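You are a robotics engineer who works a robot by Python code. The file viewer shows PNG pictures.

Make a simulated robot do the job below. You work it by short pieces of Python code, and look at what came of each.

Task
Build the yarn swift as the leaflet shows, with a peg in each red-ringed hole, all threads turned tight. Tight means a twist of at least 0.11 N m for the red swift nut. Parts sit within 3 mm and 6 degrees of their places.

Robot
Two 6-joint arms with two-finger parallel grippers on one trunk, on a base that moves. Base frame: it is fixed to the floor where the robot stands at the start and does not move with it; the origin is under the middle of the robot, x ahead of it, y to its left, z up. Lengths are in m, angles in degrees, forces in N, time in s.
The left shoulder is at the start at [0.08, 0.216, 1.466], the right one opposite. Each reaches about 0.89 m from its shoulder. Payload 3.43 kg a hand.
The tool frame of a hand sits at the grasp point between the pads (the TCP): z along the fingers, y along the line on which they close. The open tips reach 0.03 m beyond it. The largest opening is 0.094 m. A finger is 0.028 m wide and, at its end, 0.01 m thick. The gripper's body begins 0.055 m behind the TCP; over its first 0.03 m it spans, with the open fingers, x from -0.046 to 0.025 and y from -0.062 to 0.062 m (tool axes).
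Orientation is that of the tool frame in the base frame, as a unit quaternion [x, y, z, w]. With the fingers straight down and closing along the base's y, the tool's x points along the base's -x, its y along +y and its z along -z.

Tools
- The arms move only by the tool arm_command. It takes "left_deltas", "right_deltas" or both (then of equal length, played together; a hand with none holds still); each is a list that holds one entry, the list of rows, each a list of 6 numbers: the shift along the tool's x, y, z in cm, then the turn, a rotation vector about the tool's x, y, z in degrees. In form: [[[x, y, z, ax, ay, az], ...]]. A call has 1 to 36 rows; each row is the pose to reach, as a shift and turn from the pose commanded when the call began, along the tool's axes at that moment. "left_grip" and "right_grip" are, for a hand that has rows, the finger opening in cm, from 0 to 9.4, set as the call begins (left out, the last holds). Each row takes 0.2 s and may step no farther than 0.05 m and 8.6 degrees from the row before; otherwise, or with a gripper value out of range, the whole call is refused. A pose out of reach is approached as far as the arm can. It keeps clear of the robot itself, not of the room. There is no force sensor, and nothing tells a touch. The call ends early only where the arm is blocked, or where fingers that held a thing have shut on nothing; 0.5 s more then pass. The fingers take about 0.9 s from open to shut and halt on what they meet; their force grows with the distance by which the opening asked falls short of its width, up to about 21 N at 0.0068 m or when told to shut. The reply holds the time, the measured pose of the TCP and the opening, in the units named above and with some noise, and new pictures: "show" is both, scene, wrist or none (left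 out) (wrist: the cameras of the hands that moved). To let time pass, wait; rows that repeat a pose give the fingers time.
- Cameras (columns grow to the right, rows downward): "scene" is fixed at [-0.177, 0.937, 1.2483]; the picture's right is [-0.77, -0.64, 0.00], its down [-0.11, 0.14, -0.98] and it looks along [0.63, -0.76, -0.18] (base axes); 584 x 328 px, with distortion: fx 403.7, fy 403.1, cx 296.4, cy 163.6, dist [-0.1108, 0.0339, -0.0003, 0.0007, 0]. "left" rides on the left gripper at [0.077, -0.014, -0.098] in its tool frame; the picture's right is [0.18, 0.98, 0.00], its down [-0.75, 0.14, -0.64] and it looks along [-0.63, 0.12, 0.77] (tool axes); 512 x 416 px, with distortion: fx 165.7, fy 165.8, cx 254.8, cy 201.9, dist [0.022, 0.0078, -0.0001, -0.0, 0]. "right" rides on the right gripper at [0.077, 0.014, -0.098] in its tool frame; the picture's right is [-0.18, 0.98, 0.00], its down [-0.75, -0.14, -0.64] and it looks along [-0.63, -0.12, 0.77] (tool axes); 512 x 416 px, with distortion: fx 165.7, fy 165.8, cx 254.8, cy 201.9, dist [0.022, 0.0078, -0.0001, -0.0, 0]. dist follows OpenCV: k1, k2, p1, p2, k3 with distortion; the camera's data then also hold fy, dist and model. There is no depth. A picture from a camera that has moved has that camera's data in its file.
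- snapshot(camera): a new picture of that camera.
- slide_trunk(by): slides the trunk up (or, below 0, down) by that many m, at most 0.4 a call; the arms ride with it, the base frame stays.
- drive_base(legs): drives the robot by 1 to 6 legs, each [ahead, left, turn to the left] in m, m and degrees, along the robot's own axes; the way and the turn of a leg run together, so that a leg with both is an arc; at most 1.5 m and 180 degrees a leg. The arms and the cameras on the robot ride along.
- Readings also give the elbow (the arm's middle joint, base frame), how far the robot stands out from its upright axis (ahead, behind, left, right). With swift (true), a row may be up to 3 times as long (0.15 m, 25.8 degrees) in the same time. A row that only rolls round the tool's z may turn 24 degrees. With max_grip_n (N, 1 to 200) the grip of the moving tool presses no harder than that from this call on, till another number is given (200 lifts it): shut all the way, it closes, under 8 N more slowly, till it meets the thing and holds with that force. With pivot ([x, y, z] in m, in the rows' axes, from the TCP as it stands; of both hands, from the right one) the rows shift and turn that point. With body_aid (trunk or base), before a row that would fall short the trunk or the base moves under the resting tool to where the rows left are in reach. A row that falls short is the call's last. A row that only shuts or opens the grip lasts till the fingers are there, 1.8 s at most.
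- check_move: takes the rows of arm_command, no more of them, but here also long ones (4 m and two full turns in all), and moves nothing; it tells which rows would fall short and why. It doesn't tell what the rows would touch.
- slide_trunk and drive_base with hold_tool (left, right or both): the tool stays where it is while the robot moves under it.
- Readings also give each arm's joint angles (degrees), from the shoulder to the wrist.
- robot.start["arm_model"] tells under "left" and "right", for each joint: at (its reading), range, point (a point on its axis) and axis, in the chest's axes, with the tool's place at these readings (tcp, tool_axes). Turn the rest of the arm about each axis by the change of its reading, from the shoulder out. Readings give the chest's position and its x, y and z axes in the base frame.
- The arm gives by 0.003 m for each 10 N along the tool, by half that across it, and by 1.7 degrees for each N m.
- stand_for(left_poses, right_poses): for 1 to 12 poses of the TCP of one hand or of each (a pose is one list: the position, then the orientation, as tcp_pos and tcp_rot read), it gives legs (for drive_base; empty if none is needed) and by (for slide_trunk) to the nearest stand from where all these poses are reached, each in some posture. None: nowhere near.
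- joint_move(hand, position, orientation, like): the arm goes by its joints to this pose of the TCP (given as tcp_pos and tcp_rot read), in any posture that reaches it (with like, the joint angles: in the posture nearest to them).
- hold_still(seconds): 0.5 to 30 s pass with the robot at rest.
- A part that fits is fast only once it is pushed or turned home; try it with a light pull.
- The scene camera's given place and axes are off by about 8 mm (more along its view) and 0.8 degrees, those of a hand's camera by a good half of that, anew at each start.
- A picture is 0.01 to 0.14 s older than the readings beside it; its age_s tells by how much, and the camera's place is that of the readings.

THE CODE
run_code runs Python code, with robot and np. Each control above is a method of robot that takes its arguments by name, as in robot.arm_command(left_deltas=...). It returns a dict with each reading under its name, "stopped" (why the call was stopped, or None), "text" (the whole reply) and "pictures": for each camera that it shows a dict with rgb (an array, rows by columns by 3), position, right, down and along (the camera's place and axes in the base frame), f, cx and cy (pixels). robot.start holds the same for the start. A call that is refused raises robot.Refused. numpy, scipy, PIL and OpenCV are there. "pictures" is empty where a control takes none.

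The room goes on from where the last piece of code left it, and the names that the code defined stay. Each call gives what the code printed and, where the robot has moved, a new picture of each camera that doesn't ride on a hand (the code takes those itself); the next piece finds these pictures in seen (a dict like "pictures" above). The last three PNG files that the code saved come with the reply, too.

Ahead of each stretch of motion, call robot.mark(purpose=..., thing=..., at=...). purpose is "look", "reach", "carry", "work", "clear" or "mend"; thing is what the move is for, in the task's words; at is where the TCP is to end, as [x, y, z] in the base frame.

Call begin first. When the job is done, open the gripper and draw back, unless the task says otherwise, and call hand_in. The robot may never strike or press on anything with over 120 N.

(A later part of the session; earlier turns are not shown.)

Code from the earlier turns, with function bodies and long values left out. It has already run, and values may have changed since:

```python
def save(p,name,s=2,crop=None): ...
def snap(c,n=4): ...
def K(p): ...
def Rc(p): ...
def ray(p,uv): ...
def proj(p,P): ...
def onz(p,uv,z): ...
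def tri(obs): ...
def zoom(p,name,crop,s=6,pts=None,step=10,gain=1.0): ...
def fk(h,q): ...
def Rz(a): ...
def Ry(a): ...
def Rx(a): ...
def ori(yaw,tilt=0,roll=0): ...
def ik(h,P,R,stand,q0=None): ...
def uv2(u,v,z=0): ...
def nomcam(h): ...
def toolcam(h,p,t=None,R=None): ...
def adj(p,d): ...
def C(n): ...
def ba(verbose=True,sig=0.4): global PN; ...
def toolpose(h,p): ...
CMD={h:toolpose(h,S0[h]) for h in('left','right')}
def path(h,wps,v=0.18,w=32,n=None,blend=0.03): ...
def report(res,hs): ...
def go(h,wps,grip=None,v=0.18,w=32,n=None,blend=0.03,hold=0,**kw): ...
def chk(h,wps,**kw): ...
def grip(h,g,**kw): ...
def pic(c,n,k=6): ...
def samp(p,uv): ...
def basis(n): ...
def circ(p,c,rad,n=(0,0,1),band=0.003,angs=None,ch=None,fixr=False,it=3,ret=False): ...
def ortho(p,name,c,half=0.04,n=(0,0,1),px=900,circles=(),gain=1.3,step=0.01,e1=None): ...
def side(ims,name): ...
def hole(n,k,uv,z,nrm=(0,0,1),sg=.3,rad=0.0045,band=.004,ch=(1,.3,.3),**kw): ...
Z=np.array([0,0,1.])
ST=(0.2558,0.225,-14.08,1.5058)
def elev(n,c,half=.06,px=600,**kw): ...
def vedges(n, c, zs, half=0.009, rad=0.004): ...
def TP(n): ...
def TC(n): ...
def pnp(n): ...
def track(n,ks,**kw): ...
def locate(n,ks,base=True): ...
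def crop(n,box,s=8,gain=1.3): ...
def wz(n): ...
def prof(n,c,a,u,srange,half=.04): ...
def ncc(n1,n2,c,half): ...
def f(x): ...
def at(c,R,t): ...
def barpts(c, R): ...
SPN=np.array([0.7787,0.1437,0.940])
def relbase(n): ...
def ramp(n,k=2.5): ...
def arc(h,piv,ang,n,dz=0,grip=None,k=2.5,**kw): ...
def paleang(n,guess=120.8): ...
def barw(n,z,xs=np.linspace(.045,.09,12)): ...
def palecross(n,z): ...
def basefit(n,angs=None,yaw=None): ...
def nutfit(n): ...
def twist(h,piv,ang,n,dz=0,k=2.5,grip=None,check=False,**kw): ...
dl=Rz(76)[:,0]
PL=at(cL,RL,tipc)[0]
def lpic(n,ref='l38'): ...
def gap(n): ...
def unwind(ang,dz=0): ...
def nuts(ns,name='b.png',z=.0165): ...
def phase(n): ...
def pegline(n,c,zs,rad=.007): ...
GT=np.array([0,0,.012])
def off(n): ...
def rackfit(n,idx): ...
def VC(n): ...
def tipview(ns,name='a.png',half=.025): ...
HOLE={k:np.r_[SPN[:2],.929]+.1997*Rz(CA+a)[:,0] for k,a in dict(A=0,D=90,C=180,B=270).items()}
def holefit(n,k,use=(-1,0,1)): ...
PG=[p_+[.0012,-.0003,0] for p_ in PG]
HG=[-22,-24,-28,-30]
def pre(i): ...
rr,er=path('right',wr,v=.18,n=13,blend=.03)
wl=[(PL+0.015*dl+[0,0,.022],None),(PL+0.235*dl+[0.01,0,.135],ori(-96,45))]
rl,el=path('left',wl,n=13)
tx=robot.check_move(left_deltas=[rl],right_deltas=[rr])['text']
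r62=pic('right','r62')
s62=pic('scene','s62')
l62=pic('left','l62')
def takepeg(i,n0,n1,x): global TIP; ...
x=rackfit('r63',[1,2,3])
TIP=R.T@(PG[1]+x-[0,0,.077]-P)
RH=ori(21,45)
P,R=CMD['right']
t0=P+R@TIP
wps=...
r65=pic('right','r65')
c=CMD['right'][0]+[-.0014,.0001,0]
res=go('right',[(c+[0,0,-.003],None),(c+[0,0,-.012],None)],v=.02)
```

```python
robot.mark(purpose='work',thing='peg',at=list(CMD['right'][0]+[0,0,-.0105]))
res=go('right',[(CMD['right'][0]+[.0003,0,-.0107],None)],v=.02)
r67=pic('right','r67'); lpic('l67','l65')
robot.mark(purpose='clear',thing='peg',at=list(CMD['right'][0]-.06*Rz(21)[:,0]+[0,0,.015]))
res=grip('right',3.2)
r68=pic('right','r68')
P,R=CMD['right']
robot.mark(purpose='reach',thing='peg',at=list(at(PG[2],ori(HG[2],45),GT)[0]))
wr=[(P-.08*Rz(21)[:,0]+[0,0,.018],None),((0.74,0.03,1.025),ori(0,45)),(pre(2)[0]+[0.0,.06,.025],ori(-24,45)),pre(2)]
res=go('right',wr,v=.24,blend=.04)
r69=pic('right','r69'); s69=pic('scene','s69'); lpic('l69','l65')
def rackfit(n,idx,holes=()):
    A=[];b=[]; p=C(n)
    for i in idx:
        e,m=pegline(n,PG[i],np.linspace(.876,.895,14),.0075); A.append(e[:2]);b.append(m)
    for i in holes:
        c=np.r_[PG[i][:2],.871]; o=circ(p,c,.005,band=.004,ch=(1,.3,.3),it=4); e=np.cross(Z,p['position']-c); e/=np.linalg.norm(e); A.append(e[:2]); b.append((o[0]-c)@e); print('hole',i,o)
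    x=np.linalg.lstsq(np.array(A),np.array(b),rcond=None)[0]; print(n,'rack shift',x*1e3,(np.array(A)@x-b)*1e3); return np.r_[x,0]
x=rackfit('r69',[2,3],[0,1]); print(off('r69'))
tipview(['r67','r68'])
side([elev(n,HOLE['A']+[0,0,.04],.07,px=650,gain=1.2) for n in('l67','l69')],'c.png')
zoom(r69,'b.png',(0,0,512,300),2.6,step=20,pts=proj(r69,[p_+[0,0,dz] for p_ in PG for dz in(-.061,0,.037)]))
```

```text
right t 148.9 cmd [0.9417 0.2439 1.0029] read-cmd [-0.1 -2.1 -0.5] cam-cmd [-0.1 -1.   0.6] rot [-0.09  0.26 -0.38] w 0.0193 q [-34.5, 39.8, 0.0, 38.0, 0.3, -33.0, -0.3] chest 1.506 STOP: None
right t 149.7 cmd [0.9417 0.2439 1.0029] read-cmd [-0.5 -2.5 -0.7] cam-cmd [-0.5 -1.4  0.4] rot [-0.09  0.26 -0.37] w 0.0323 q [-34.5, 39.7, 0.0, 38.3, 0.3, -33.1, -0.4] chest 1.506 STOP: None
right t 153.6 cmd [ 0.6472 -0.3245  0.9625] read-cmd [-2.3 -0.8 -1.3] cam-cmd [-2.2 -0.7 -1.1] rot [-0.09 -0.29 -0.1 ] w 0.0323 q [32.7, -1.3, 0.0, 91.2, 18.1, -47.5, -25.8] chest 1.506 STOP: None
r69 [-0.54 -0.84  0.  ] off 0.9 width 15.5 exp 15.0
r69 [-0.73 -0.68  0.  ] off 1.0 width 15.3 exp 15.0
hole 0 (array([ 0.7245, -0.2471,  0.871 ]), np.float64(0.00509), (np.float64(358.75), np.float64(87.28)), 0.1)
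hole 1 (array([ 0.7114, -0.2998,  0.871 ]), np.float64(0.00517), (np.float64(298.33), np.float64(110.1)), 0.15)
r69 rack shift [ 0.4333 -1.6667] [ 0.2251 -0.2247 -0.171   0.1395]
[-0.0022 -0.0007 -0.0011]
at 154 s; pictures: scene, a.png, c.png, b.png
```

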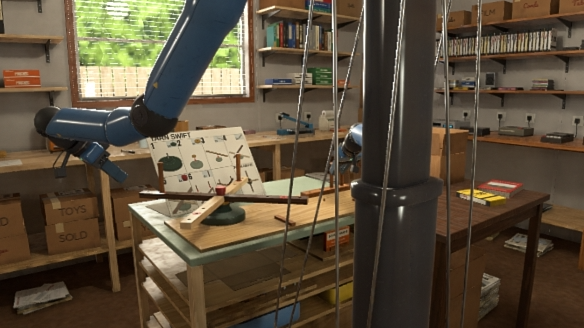

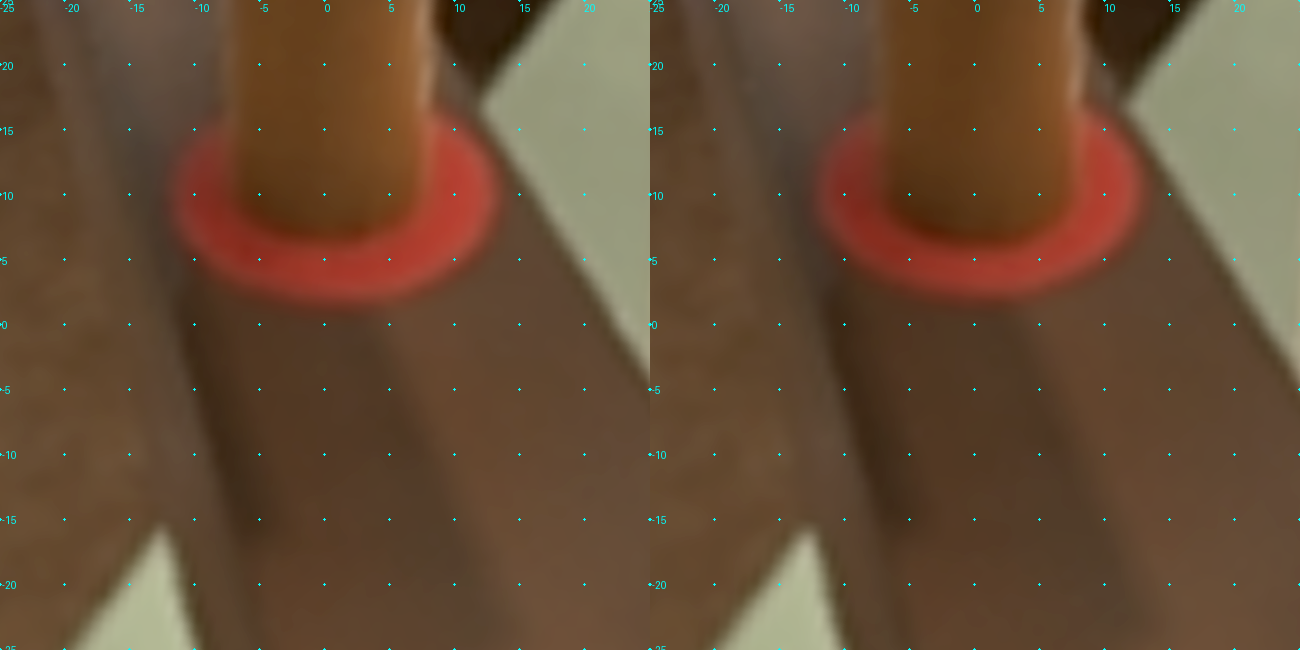

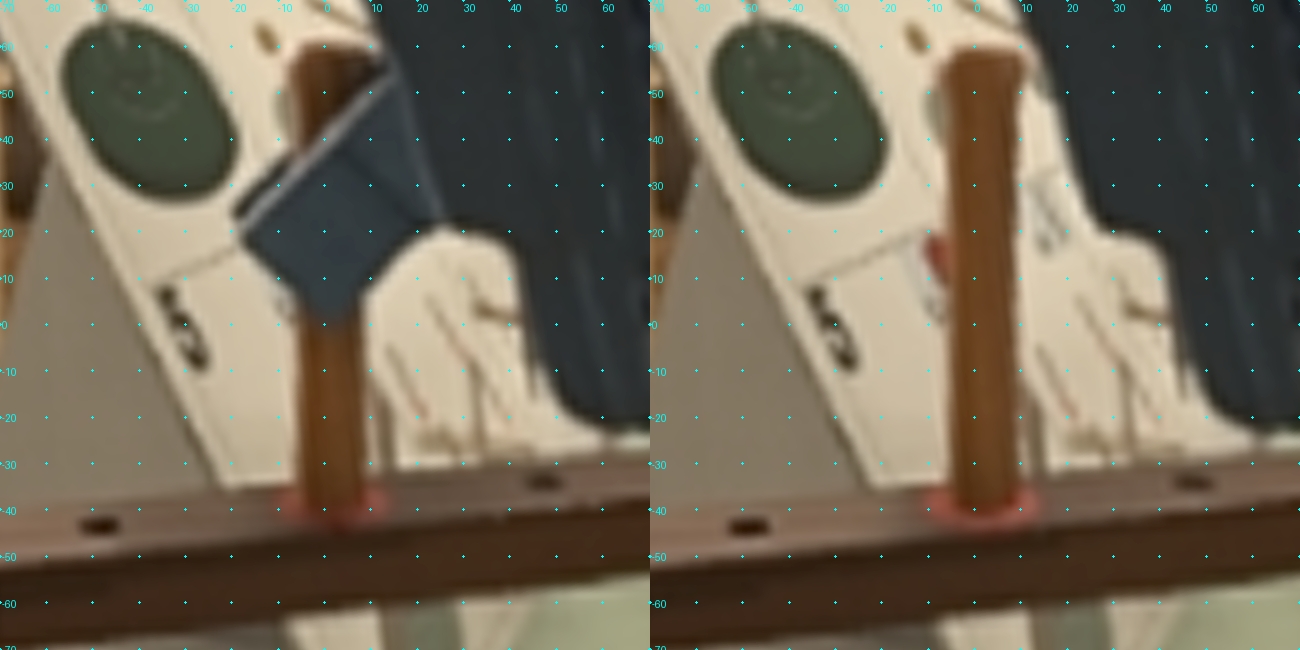

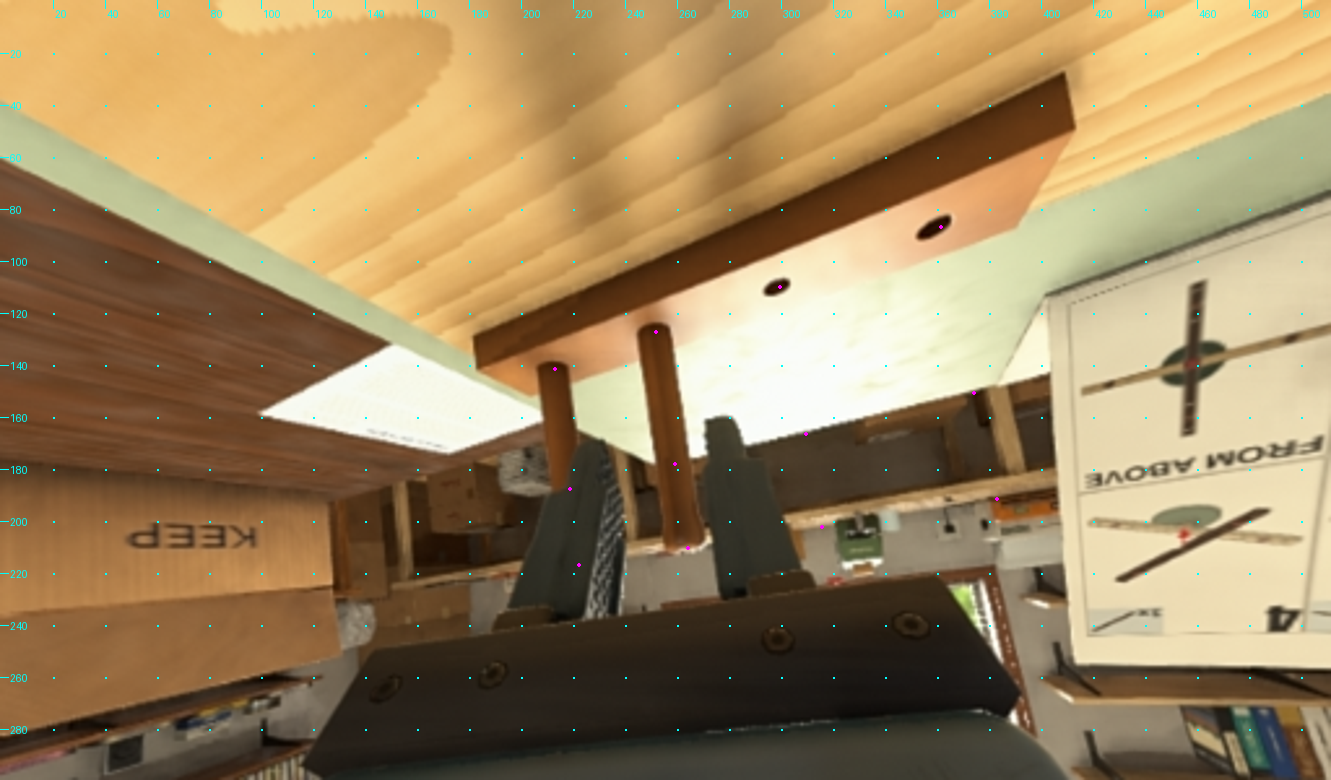

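```python
takepeg(2,'r69','r70',x)
x=rackfit('r70',[2,3],[0,1]); P,R=TP('r70'); TIP=R.T@(PG[2]+x-[0,0,.077]-P); print(TIP)
assert np.linalg.norm(TIP-[.0546,0,.069])<.004
RH=ori(34,45)
robot.mark(purpose='carry',thing='peg',at=list(at(HOLE['D']-[0,0,.015],RH,TIP)[0]))
P,R=CMD['right']; t0=P+R@TIP
res=go('right',[(P+[0,0,.03],None)],v=.07)
r71=pic('right','r71')
wps=[at(np.r_[t0[:2]+[.002,.04],.955],R,TIP),at((0.69,0.03,.967),ori(4,45),TIP),at(HOLE['D']+[0,-.022,.03],RH,TIP),at(HOLE['D']+[.001,.001,.009],RH,TIP)]
chk('right',wps,v=.22,blend=.06)
res=go('right',wps,v=.22,blend=.06)
r72=pic('right','r72'); s72=pic('scene','s72'); lpic('l72','l65')
holefit('r72','D')
tipview(['r70','r71','r72'])
zoom(r72,'b.png',(0,0,512,300),2.6,step=20,pts=proj(r72,[HOLE['D']]))
side([elev(n,HOLE['D']+[0,0,.02],.05,px=650,gain=1.2,step=.005) for n in('s72','l72')],'c.png')
```

```text
right t 155.1 cmd [ 0.6934 -0.3486  0.9423] read-cmd [-0.3  0.2 -2. ] cam-cmd [-1.3 -0.1 -0.7] rot [-0.16 -0.21 -0.09] w 0.0323 q [30.0, 7.4, 0.0, 77.5, 17.1, -42.0, -24.3] chest 1.506 STOP: None
right t 155.9 cmd [ 0.6934 -0.3486  0.9423] read-cmd [-2.5 -2.4 -1.6] cam-cmd [-2.   0.   0.4] rot [-0.06 -0.24 -0.18] w 0.0193 q [30.1, 7.4, 0.0, 77.4, 17.2, -42.0, -24.4] chest 1.506 STOP: None
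r70 [-0.57 -0.82  0.  ] off 0.6 width 15.5 exp 15.0
r70 [-0.8 -0.6  0. ] off 0.8 width 15.5 exp 15.0
hole 0 (array([ 0.7255, -0.2467,  0.871 ]), np.float64(0.00526), (np.float64(407.76), np.float64(49.0)), 0.06)
hole 1 (array([ 0.7122, -0.2995,  0.871 ]), np.float64(0.00529), (np.float64(310.46), np.float64(90.22)), 0.05)
r70 rack shift [ 0.3295 -1.204 ] [ 0.2527 -0.292  -0.2416  0.2066]
[ 0.0559 -0.0005  0.0681]
right t 157.4 cmd [ 0.6934 -0.3486  0.9723] read-cmd [-3.2 -1.1 -1.2] cam-cmd [-1.9 -0.3 -1.5] rot [-0.02 -0.26 -0.05] w 0.0193 q [30.2, 6.5, 0.0, 83.9, 15.7, -47.4, -22.3] chest 1.506 STOP: None
19 every row is in reach
right t 161.6 cmd [0.67   0.3118 1.0257] read-cmd [ 0.9  0.2 -1.4] cam-cmd [ 0.6  2.  -1.4] rot [-0.14  0.01 -0.45] w 0.0193 q [-55.2, 0.6, 0.0, 100.5, -6.5, -56.5, 8.9] chest 1.506 STOP: None
   -1 [0.7039 0.2747 0.929 ] 0.00478 0.1
  inner [-0.37 -0.25  0.  ] 0.00468 0.05
   0 [0.6783 0.318  0.929 ] 0.01234 0.05
   1 [0.6523 0.361  0.929 ] 0.00483 0.06
scale 0.9947 bar dir 30.87291311926215 hole-tip by height [ 0.2  0.1 -7.6] by scale [-0.4 -0.2 -7. ]
at 162 s; pictures: scene, a.png, b.png, c.png
```

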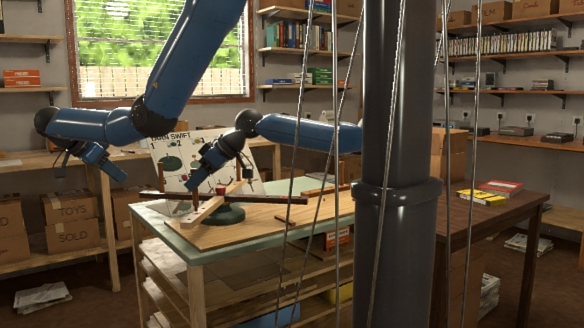

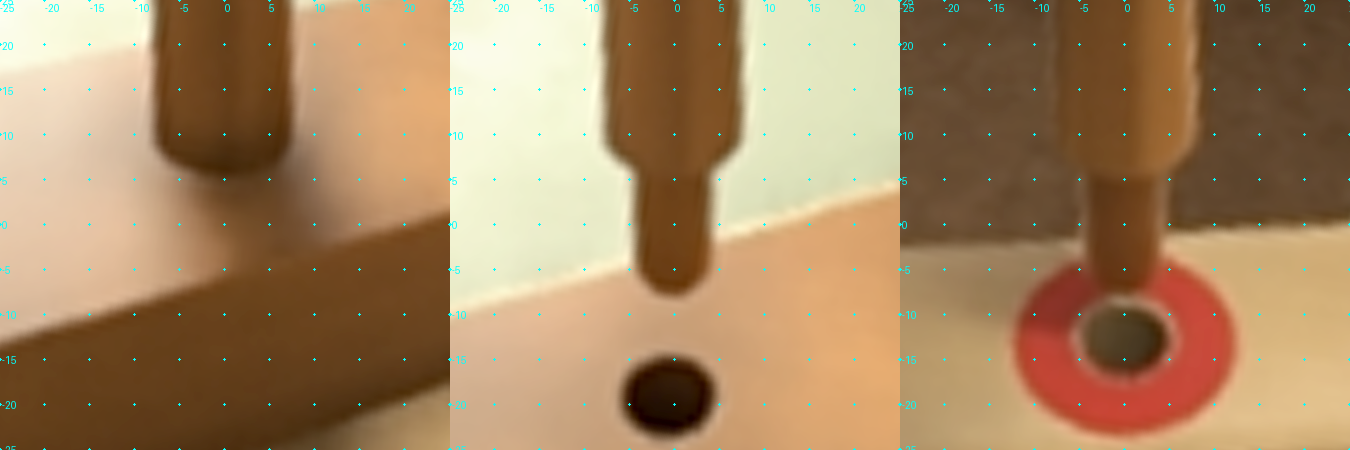

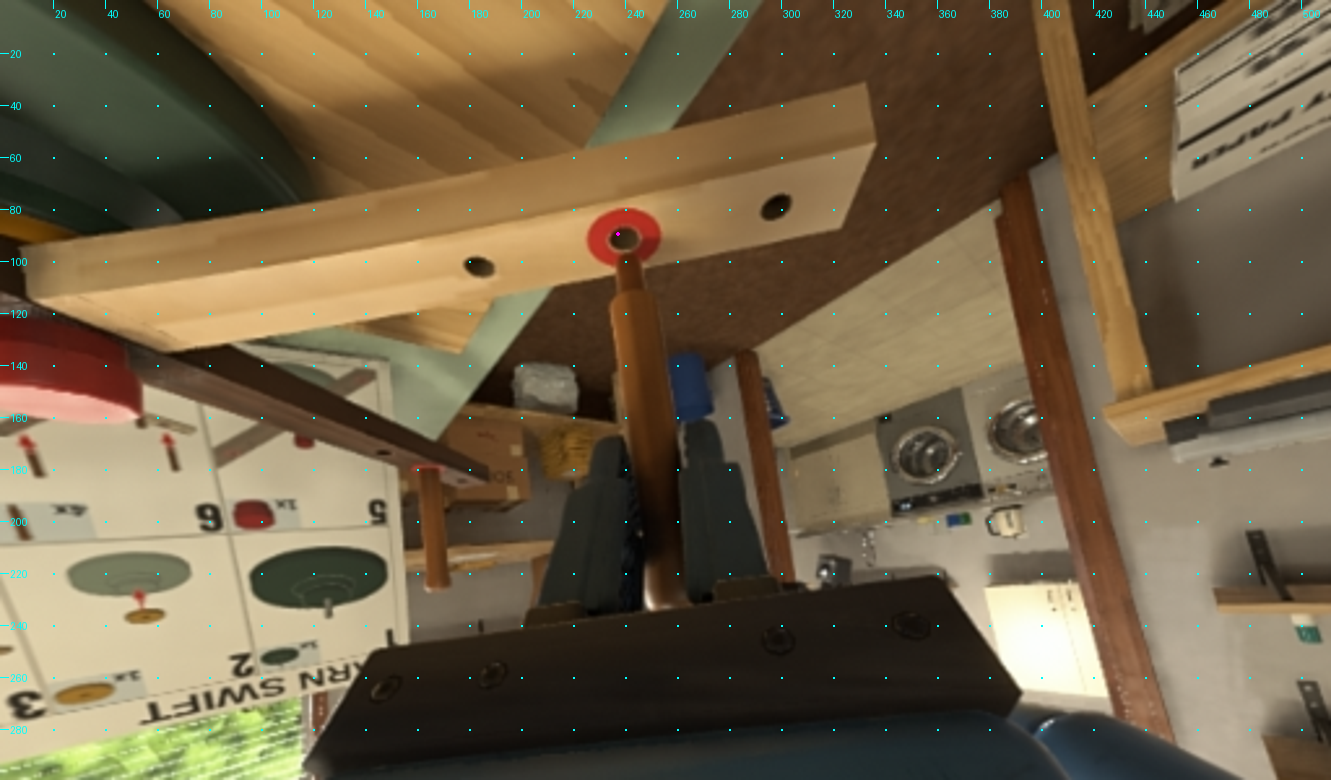

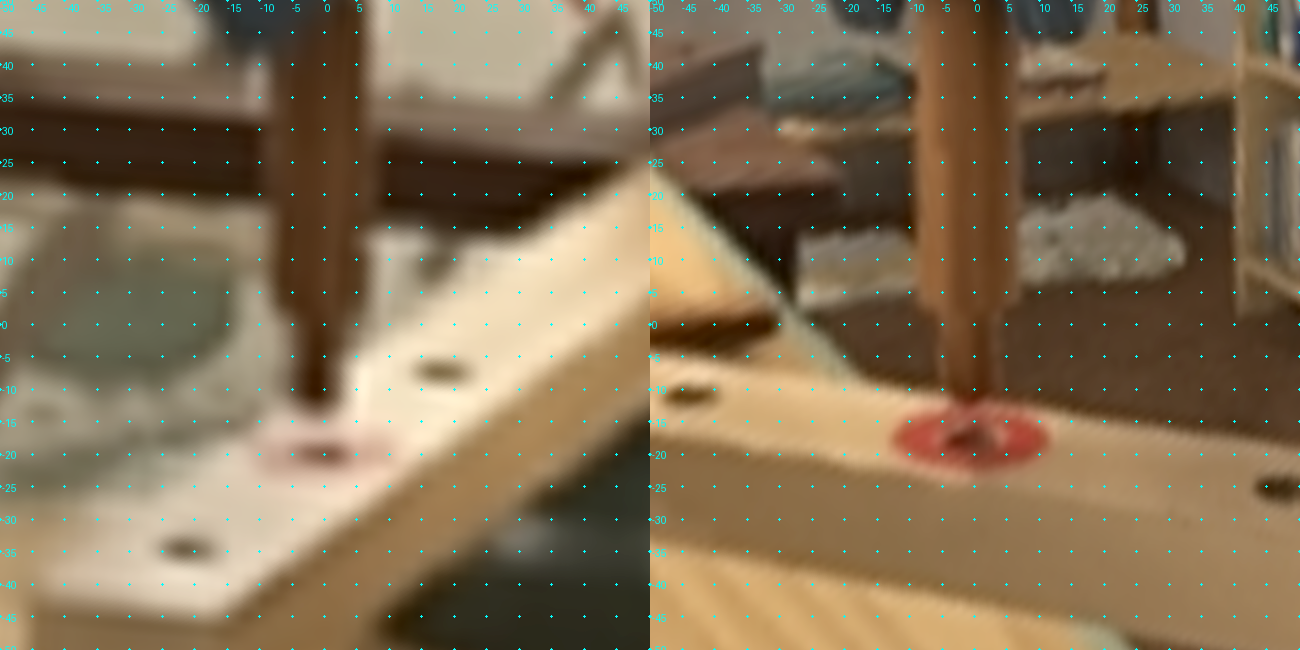

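```python
c=CMD['right'][0]+[-.0006,-.0003,0]
res=go('right',[(c+[0,0,-.003],None),(c+[0,0,-.012],None)],v=.022)
r73=pic('right','r73'); s73=pic('scene','s73'); lpic('l73','l65')
holefit('r73','D')
tipview(['r72','r73'])
side([elev(n,HOLE['D']+[0,0,.02],.05,px=650,gain=1.2,step=.005) for n in('s73','l73')],'c.png')
```

```text
right t 162.8 cmd [0.6694 0.3115 1.0137] read-cmd [ 0.8  0.3 -1.9] cam-cmd [ 1.4 -0.2  0.1] rot [-0.15  0.03 -0.41] w 0.0193 q [-55.2, 0.3, 0.0, 98.9, -6.7, -54.6, 9.2] chest 1.506 STOP: None
   -1 [0.7063 0.2737 0.929 ] 0.00469 0.07
  inner [-0.85 -0.62  0.  ] 0.00423 0.09
   0 [0.6806 0.3175 0.929 ] 0.01244 0.05
   1 [0.6542 0.3607 0.929 ] 0.0048 0.05
scale 0.9869 bar dir 30.907007815295486 hole-tip by height [2.1 2.  3.3] by scale [0.5 1.1 4.6]
at 163 s; pictures: scene, a.png, c.png
```

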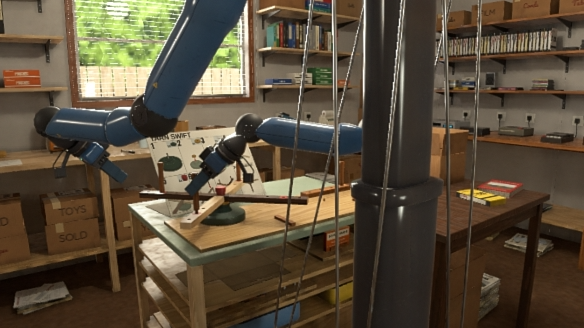

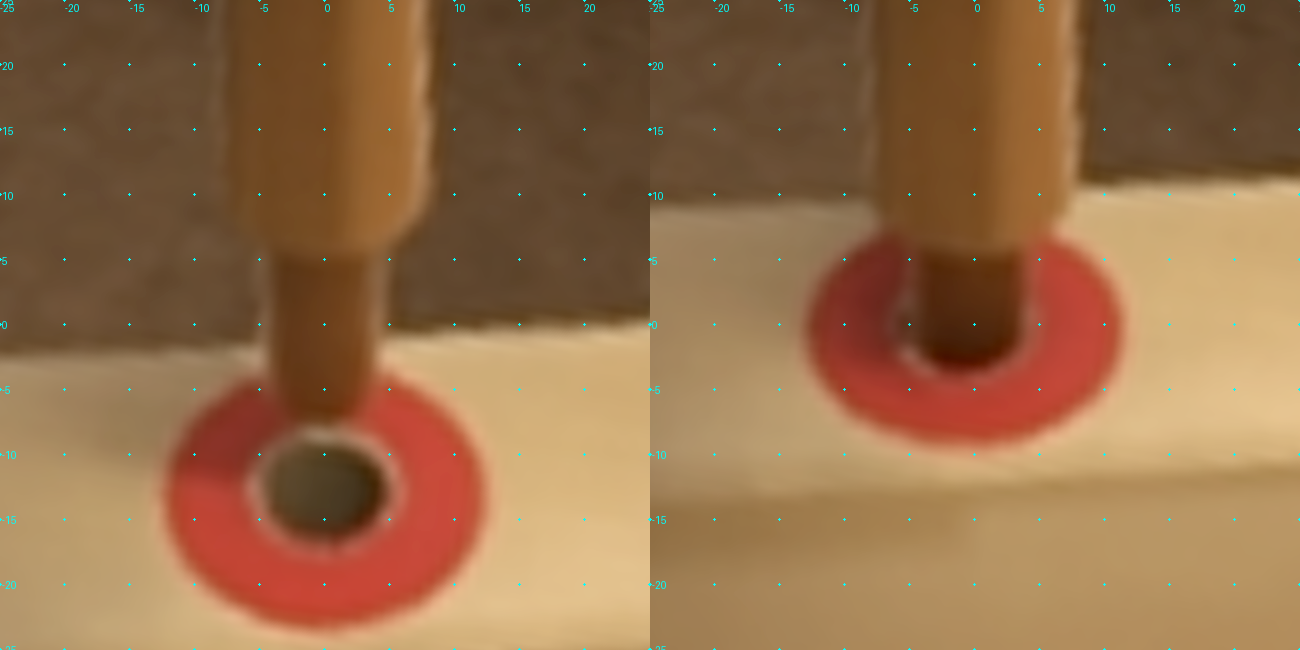

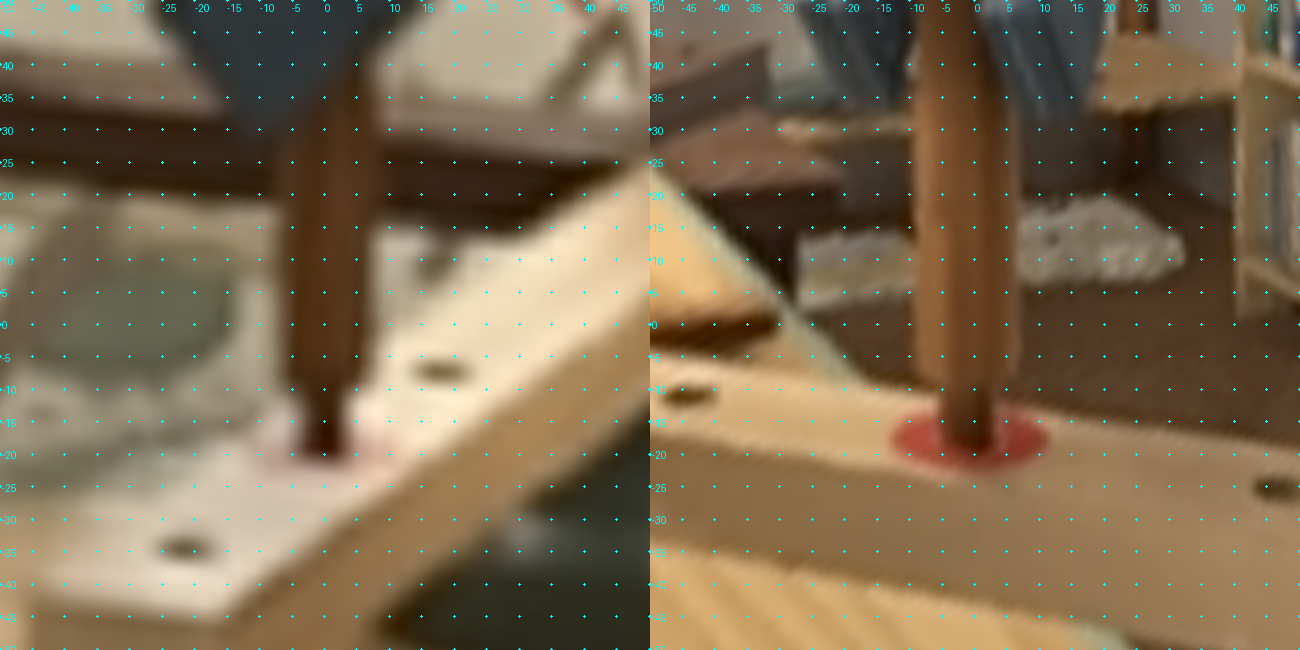

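```python
robot.mark(purpose='work',thing='peg',at=list(CMD['right'][0]+[0,0,-.011]))
res=go('right',[(CMD['right'][0]+[0,.0005,-.0114],None)],v=.02)
r74=pic('right','r74'); lpic('l74','l65')
robot.mark(purpose='clear',thing='peg',at=list(CMD['right'][0]-.06*Rz(34)[:,0]+[0,0,.015]))
res=grip('right',3.2)
r75=pic('right','r75')
P,R=CMD['right']
robot.mark(purpose='reach',thing='peg',at=list(at(PG[3],ori(HG[3],45),GT)[0]))
wr=[(P-.07*Rz(34)[:,0]+[0,0,.018],None),((0.63,0.0,1.015),ori(0,45)),(pre(3)[0]+[0.0,.06,.015],ori(-27,45)),pre(3)]
rows,_=path('right',wr,v=.24,blend=.035); tx=robot.check_move(right_deltas=[rows])['text']; print(tx); assert tx.startswith('every')
res=go('right',wr,v=.24,blend=.035)
r76=pic('right','r76'); s76=pic('scene','s76'); lpic('l76','l65')
x=rackfit('r76',[3],[0,1,2]); print(off('r76'))
tipview(['r74','r75'])
side([elev(n,HOLE['D']+[0,0,.04],.07,px=650,gain=1.2) for n in('s76','l76')],'c.png')
zoom(r76,'b.png',(0,0,512,300),2.6,step=20,pts=proj(r76,[p_+[0,0,dz] for p_ in PG for dz in(-.061,0,.037)]))
for h_ in(-10,0,10): print(ik('right',*at(HOLE['C']+[0,0,.025],ori(h_,45),TIP),ST))
```

```text
right t 164.6 cmd [0.6694 0.312  1.0023] read-cmd [ 0.6 -0.1 -2.2] cam-cmd [-0.1  0.5 -0.7] rot [-0.08 -0.02 -0.3 ] w 0.0193 q [-55.3, 0.3, 0.0, 96.6, -6.9, -52.4, 9.6] chest 1.506 STOP: None
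right t 165.4 cmd [0.6694 0.312  1.0023] read-cmd [ 0.8  0.  -2. ] cam-cmd [ 0.1  0.6 -0.5] rot [-0.11  0.01 -0.3 ] w 0.0319 q [-55.3, 0.3, 0.0, 96.6, -6.9, -52.5, 9.5] chest 1.506 STOP: None
every row is in reach
right t 169.6 cmd [ 0.6349 -0.3761  0.9625] read-cmd [-1.8 -2.2 -0.7] cam-cmd [-0.2  0.1 -1.6] rot [ 0.18 -0.11 -0.21] w 0.0319 q [38.6, 3.7, 0.0, 85.5, 21.4, -48.5, -30.7] chest 1.506 STOP: None
r76 [-0.57 -0.82  0.  ] off -0.2 width 15.5 exp 15.0
hole 0 (array([ 0.7242, -0.2469,  0.871 ]), np.float64(0.00519), (np.float64(449.72), np.float64(44.79)), 0.09)
hole 1 (array([ 0.7111, -0.2992,  0.871 ]), np.float64(0.00521), (np.float64(359.75), np.float64(83.38)), 0.1)
hole 2 (array([ 0.6978, -0.3516,  0.871 ]), np.float64(0.00507), (np.float64(297.71), np.float64(108.54)), 0.1)
r76 rack shift [ 1.537  -0.7087] [-0.1513 -0.1495  0.1219  0.153 ]
[-0.0002  0.0001 -0.0016]
(array([-36., -27.,   0., 127., -25., -63.,  36.]), 0.0, array([ 0.16, -0.05,  1.17]))
(array([-29., -29.,   0., 128., -12., -56.,  18.]), 0.0, array([ 0.14, -0.04,  1.17]))
(array([-20., -29.,   0., 128.,   3., -55.,  -5.]), 0.0, array([ 0.14, -0.02,  1.17]))
at 170 s; pictures: scene, a.png, c.png, b.png
```

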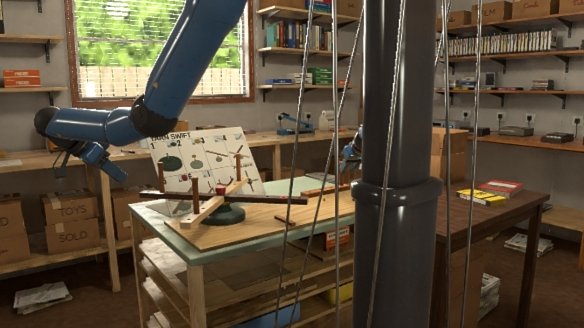

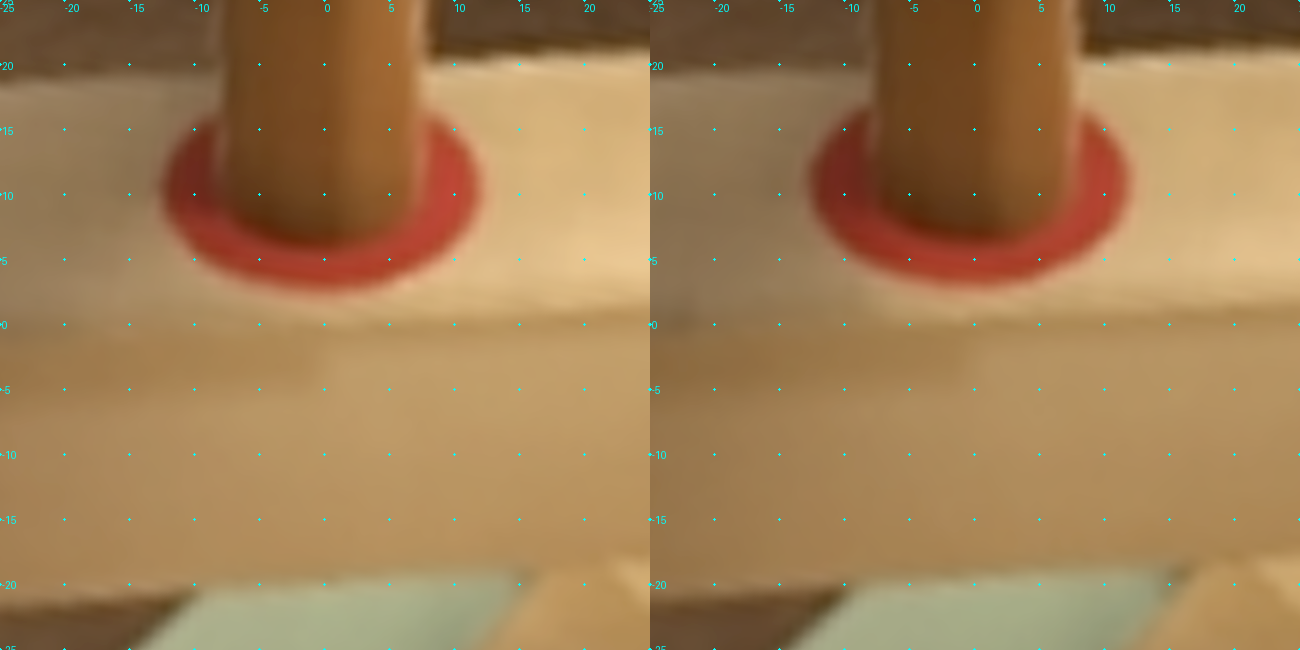

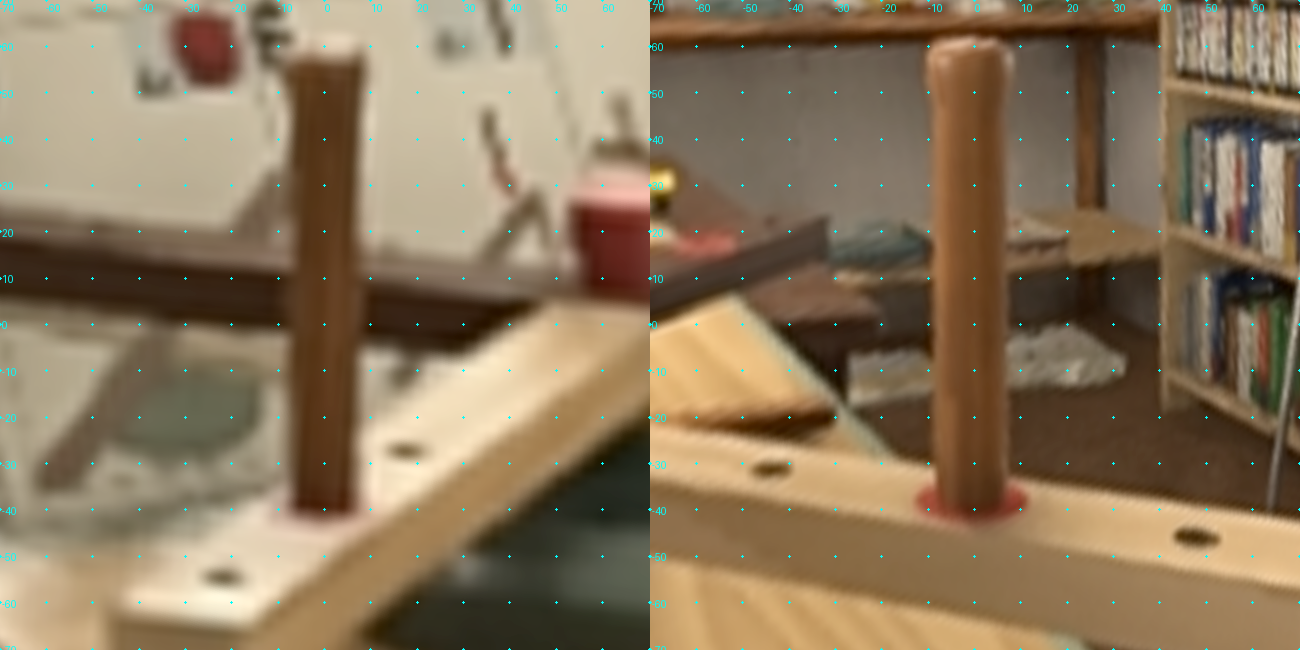

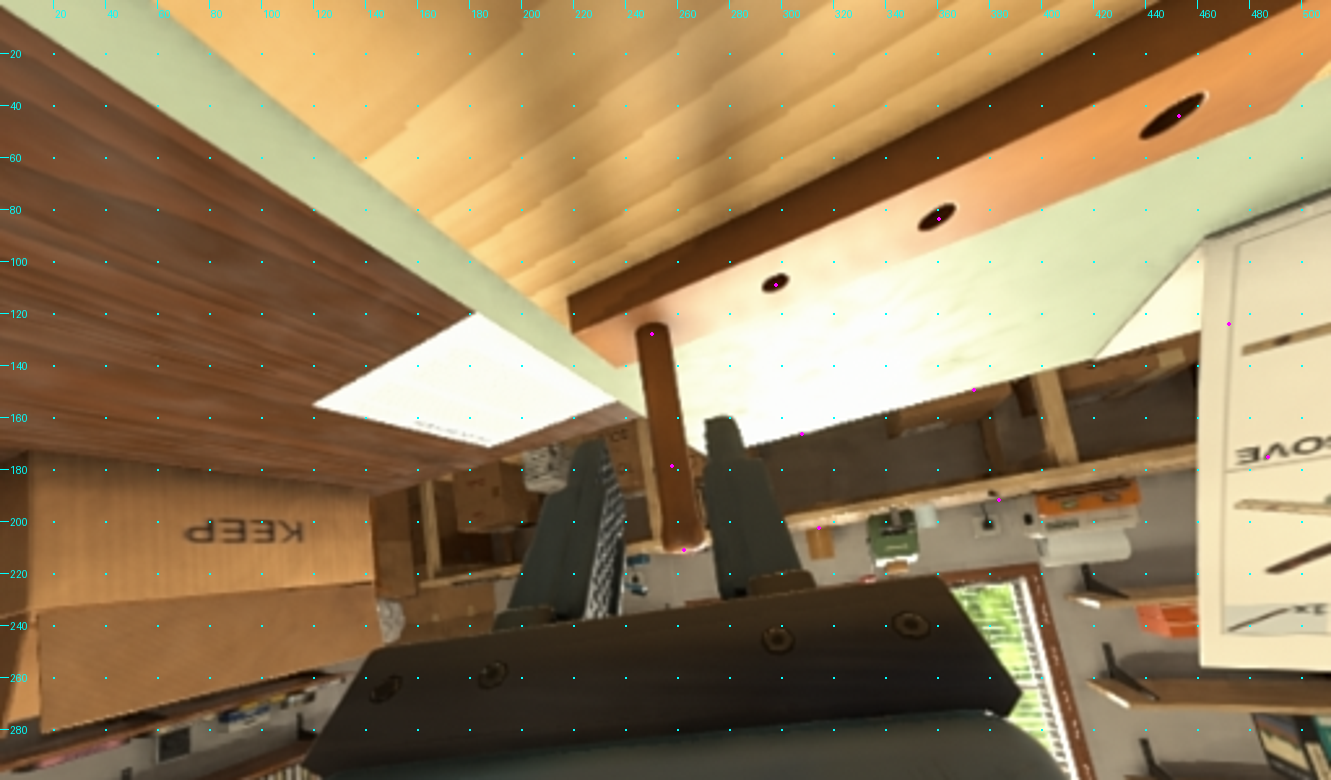

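```python
takepeg(3,'r76','r77',x)
x=rackfit('r77',[3],[1,2]); P,R=TP('r77'); TIP=R.T@(PG[3]+x-[0,0,.077]-P); print(TIP)
assert np.linalg.norm(TIP-[.0546,0,.069])<.004
RH=ori(5,45)
robot.mark(purpose='carry',thing='peg',at=list(at(HOLE['C']-[0,0,.015],RH,TIP)[0]))
P,R=CMD['right']; t0=P+R@TIP
res=go('right',[(P+[0,0,.03],None)],v=.07)
r78=pic('right','r78')
wps=[at(np.r_[t0[:2]+[-.008,.05],.945],R,TIP),at(HOLE['C']+[.006,-.035,.028],RH,TIP),at(HOLE['C']+[.002,.001,.0095],RH,TIP)]
rows,_=path('right',wps,v=.2,blend=.05); tx=robot.check_move(right_deltas=[rows])['text']; print(tx); assert tx.startswith('every')
res=go('right',wps,v=.2,blend=.05)
r79=pic('right','r79'); s79=pic('scene','s79'); lpic('l79','l65')
holefit('r79','C')
tipview(['r77','r78','r79'])
zoom(r79,'b.png',(0,0,512,300),2.6,step=20,pts=proj(r79,[HOLE['C']]))
side([elev(n,HOLE['C']+[0,0,.02],.05,px=650,gain=1.2,step=.005) for n in('s79','l79')],'c.png')
```

```text
right t 171.1 cmd [ 0.6794 -0.4015  0.9428] read-cmd [-2.5 -1.4 -1.5] cam-cmd [-1.4 -1.6 -0.7] rot [ 0.19 -0.04 -0.13] w 0.0319 q [35.9, 12.4, 0.0, 71.0, 21.1, -42.1, -30.1] chest 1.506 STOP: None
right t 172.1 cmd [ 0.6794 -0.4015  0.9428] read-cmd [-2.3 -1.5 -1.7] cam-cmd [-1.3 -1.7 -0.9] rot [ 0.19 -0.04 -0.13] w 0.0189 q [35.9, 12.5, 0.0, 70.9, 21.1, -42.0, -30.1] chest 1.506 STOP: None
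r77 [-0.59 -0.81  0.  ] off 1.5 width 15.5 exp 15.0
hole 1 (array([ 0.7095, -0.301 ,  0.871 ]), np.float64(0.00523), (np.float64(412.83), np.float64(40.01)), 0.05)
hole 2 (array([ 0.6964, -0.3531,  0.871 ]), np.float64(0.00525), (np.float64(310.82), np.float64(86.97)), 0.05)
r77 rack shift [-0.06   -1.8024] [-0.0572 -0.0589  0.106 ]
[0.0554 0.0001 0.0674]
right t 173.4 cmd [ 0.6794 -0.4015  0.9728] read-cmd [-1.3 -0.8 -1.2] cam-cmd [-0.6 -0.4  0.9] rot [ 0.28 -0.06 -0.18] w 0.0192 q [35.8, 11.3, 0.0, 78.0, 19.0, -47.7, -27.1] chest 1.506 STOP: None
every row is in reach
right t 176.8 cmd [0.6007 0.0416 1.0254] read-cmd [-0.1 -2.2 -2.5] cam-cmd [-0.  -1.9 -1. ] rot [-0.24 -0.03 -0.27] w 0.0192 q [-24.7, -28.4, 0.0, 124.7, -5.6, -51.6, 7.5] chest 1.506 STOP: None
   -1 [0.6536 0.0681 0.929 ] 0.00456 0.11
  inner [-0.08 -0.13  0.  ] 0.00495 0.05
   0 [0.6097 0.0428 0.929 ] 0.01174 0.09
   1 [0.5658 0.0175 0.929 ] 0.00499 0.05
scale 0.9867 bar dir 29.991088390264906 hole-tip by height [ 0.5  2.7 -8.5] by scale [-1.3  2.7 -7. ]
at 177 s; pictures: scene, a.png, b.png, c.png
```

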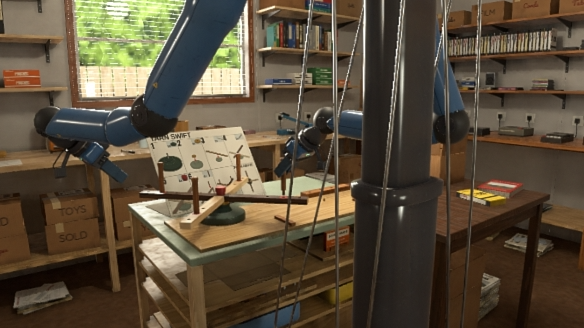

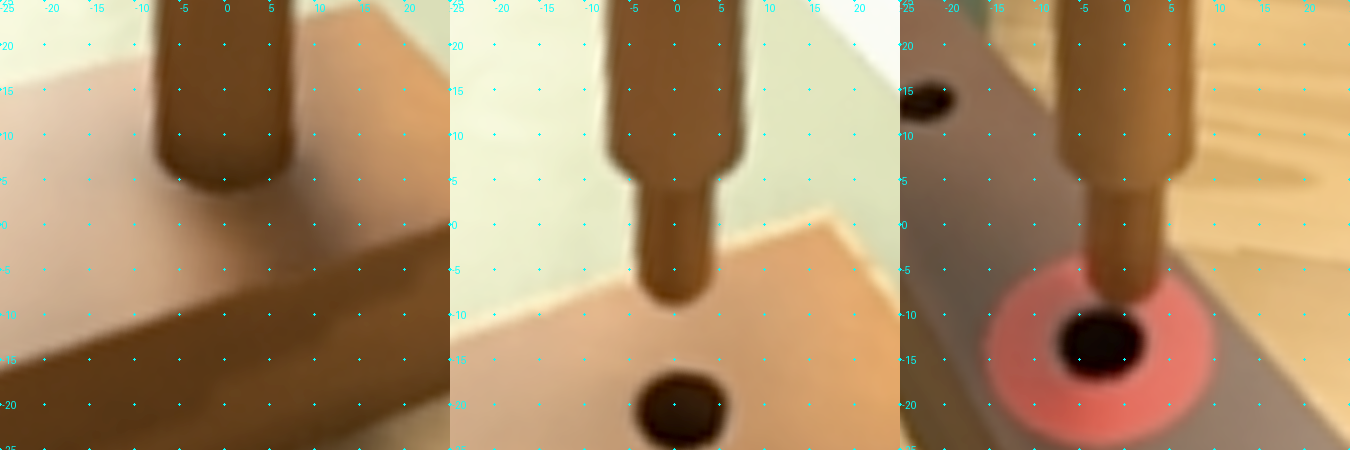

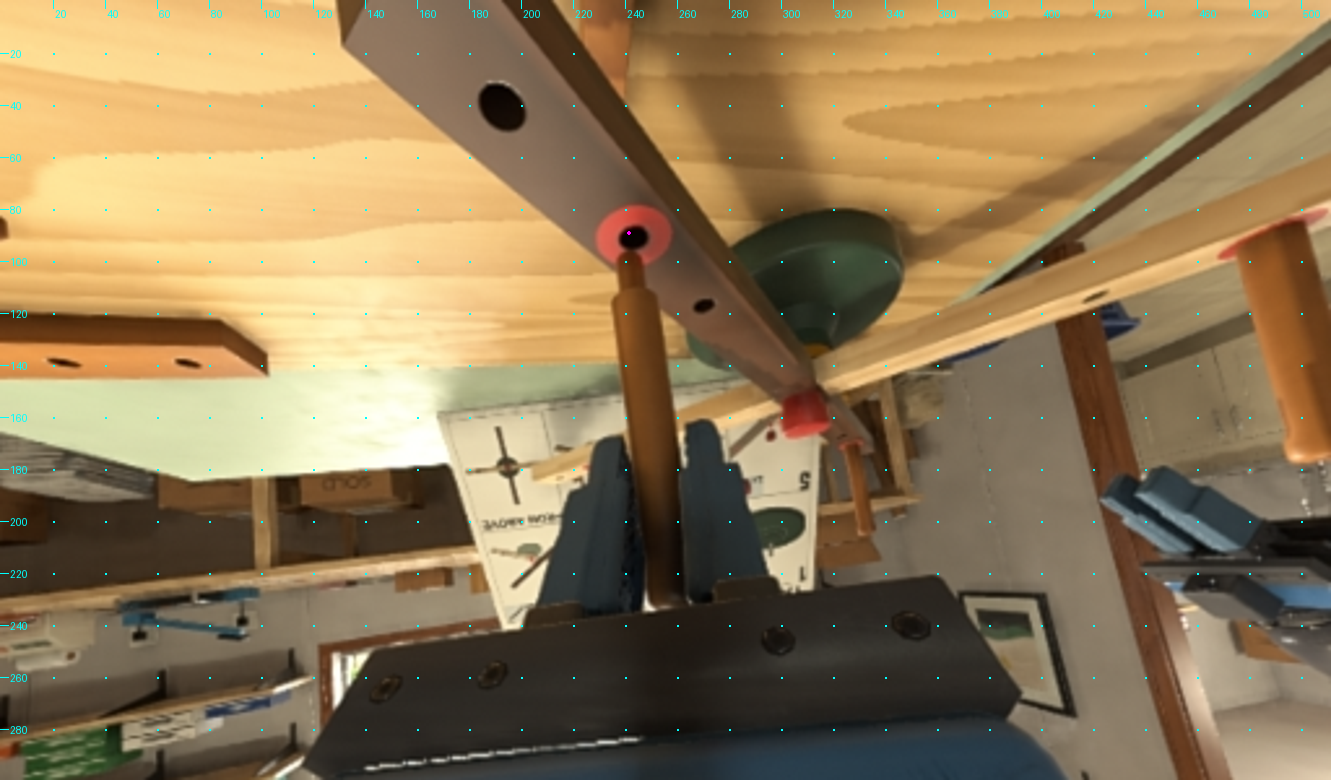

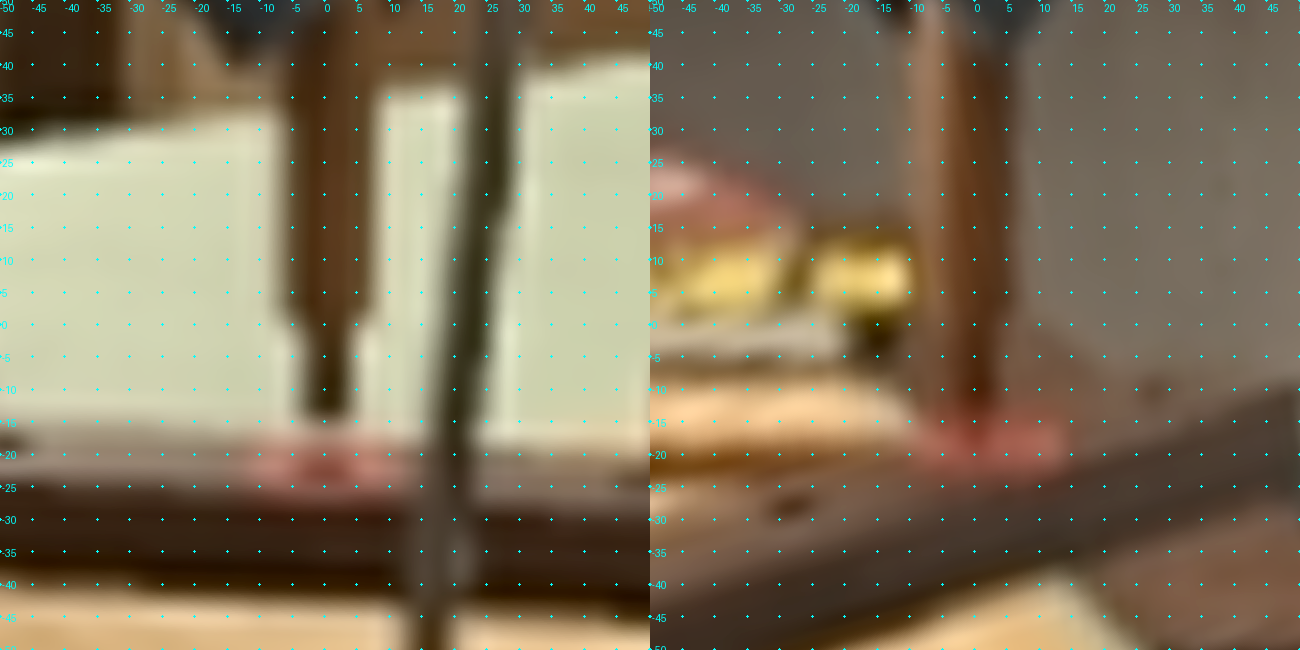

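```python
c=CMD['right'][0]+[-.0023,.0027,0]
res=go('right',[(c+[0,0,-.002],None),(c+[0,0,-.0115],None)],v=.018)
r80=pic('right','r80'); s80=pic('scene','s80'); lpic('l80','l65')
holefit('r80','C')
tipview(['r79','r80'])
side([elev(n,HOLE['C']+[0,0,.02],.05,px=650,gain=1.2,step=.005) for n in('s80','l80')],'c.png')
```

```text
right t 178.3 cmd [0.5984 0.0443 1.0139] read-cmd [-0.9  0.4 -0.5] cam-cmd [-0.4  0.3  0.6] rot [-0.32 -0.12 -0.29] w 0.0192 q [-26.4, -28.7, 0.0, 123.1, -7.3, -49.9, 9.8] chest 1.506 STOP: None
   -1 [0.6486 0.0665 0.929 ] 0.00457 0.11
  inner [0.83 1.3  0.  ] 0.0061 0.12
   0 [0.6045 0.0419 0.929 ] 0.01124 0.09
   1 [0.5618 0.0177 0.929 ] 0.00475 0.05
scale 1.0035 bar dir 29.313209526897253 hole-tip by height [-2.2 -3.1  1.4] by scale [-1.7 -3.1  1. ]
at 178 s; pictures: scene, a.png, c.png
```

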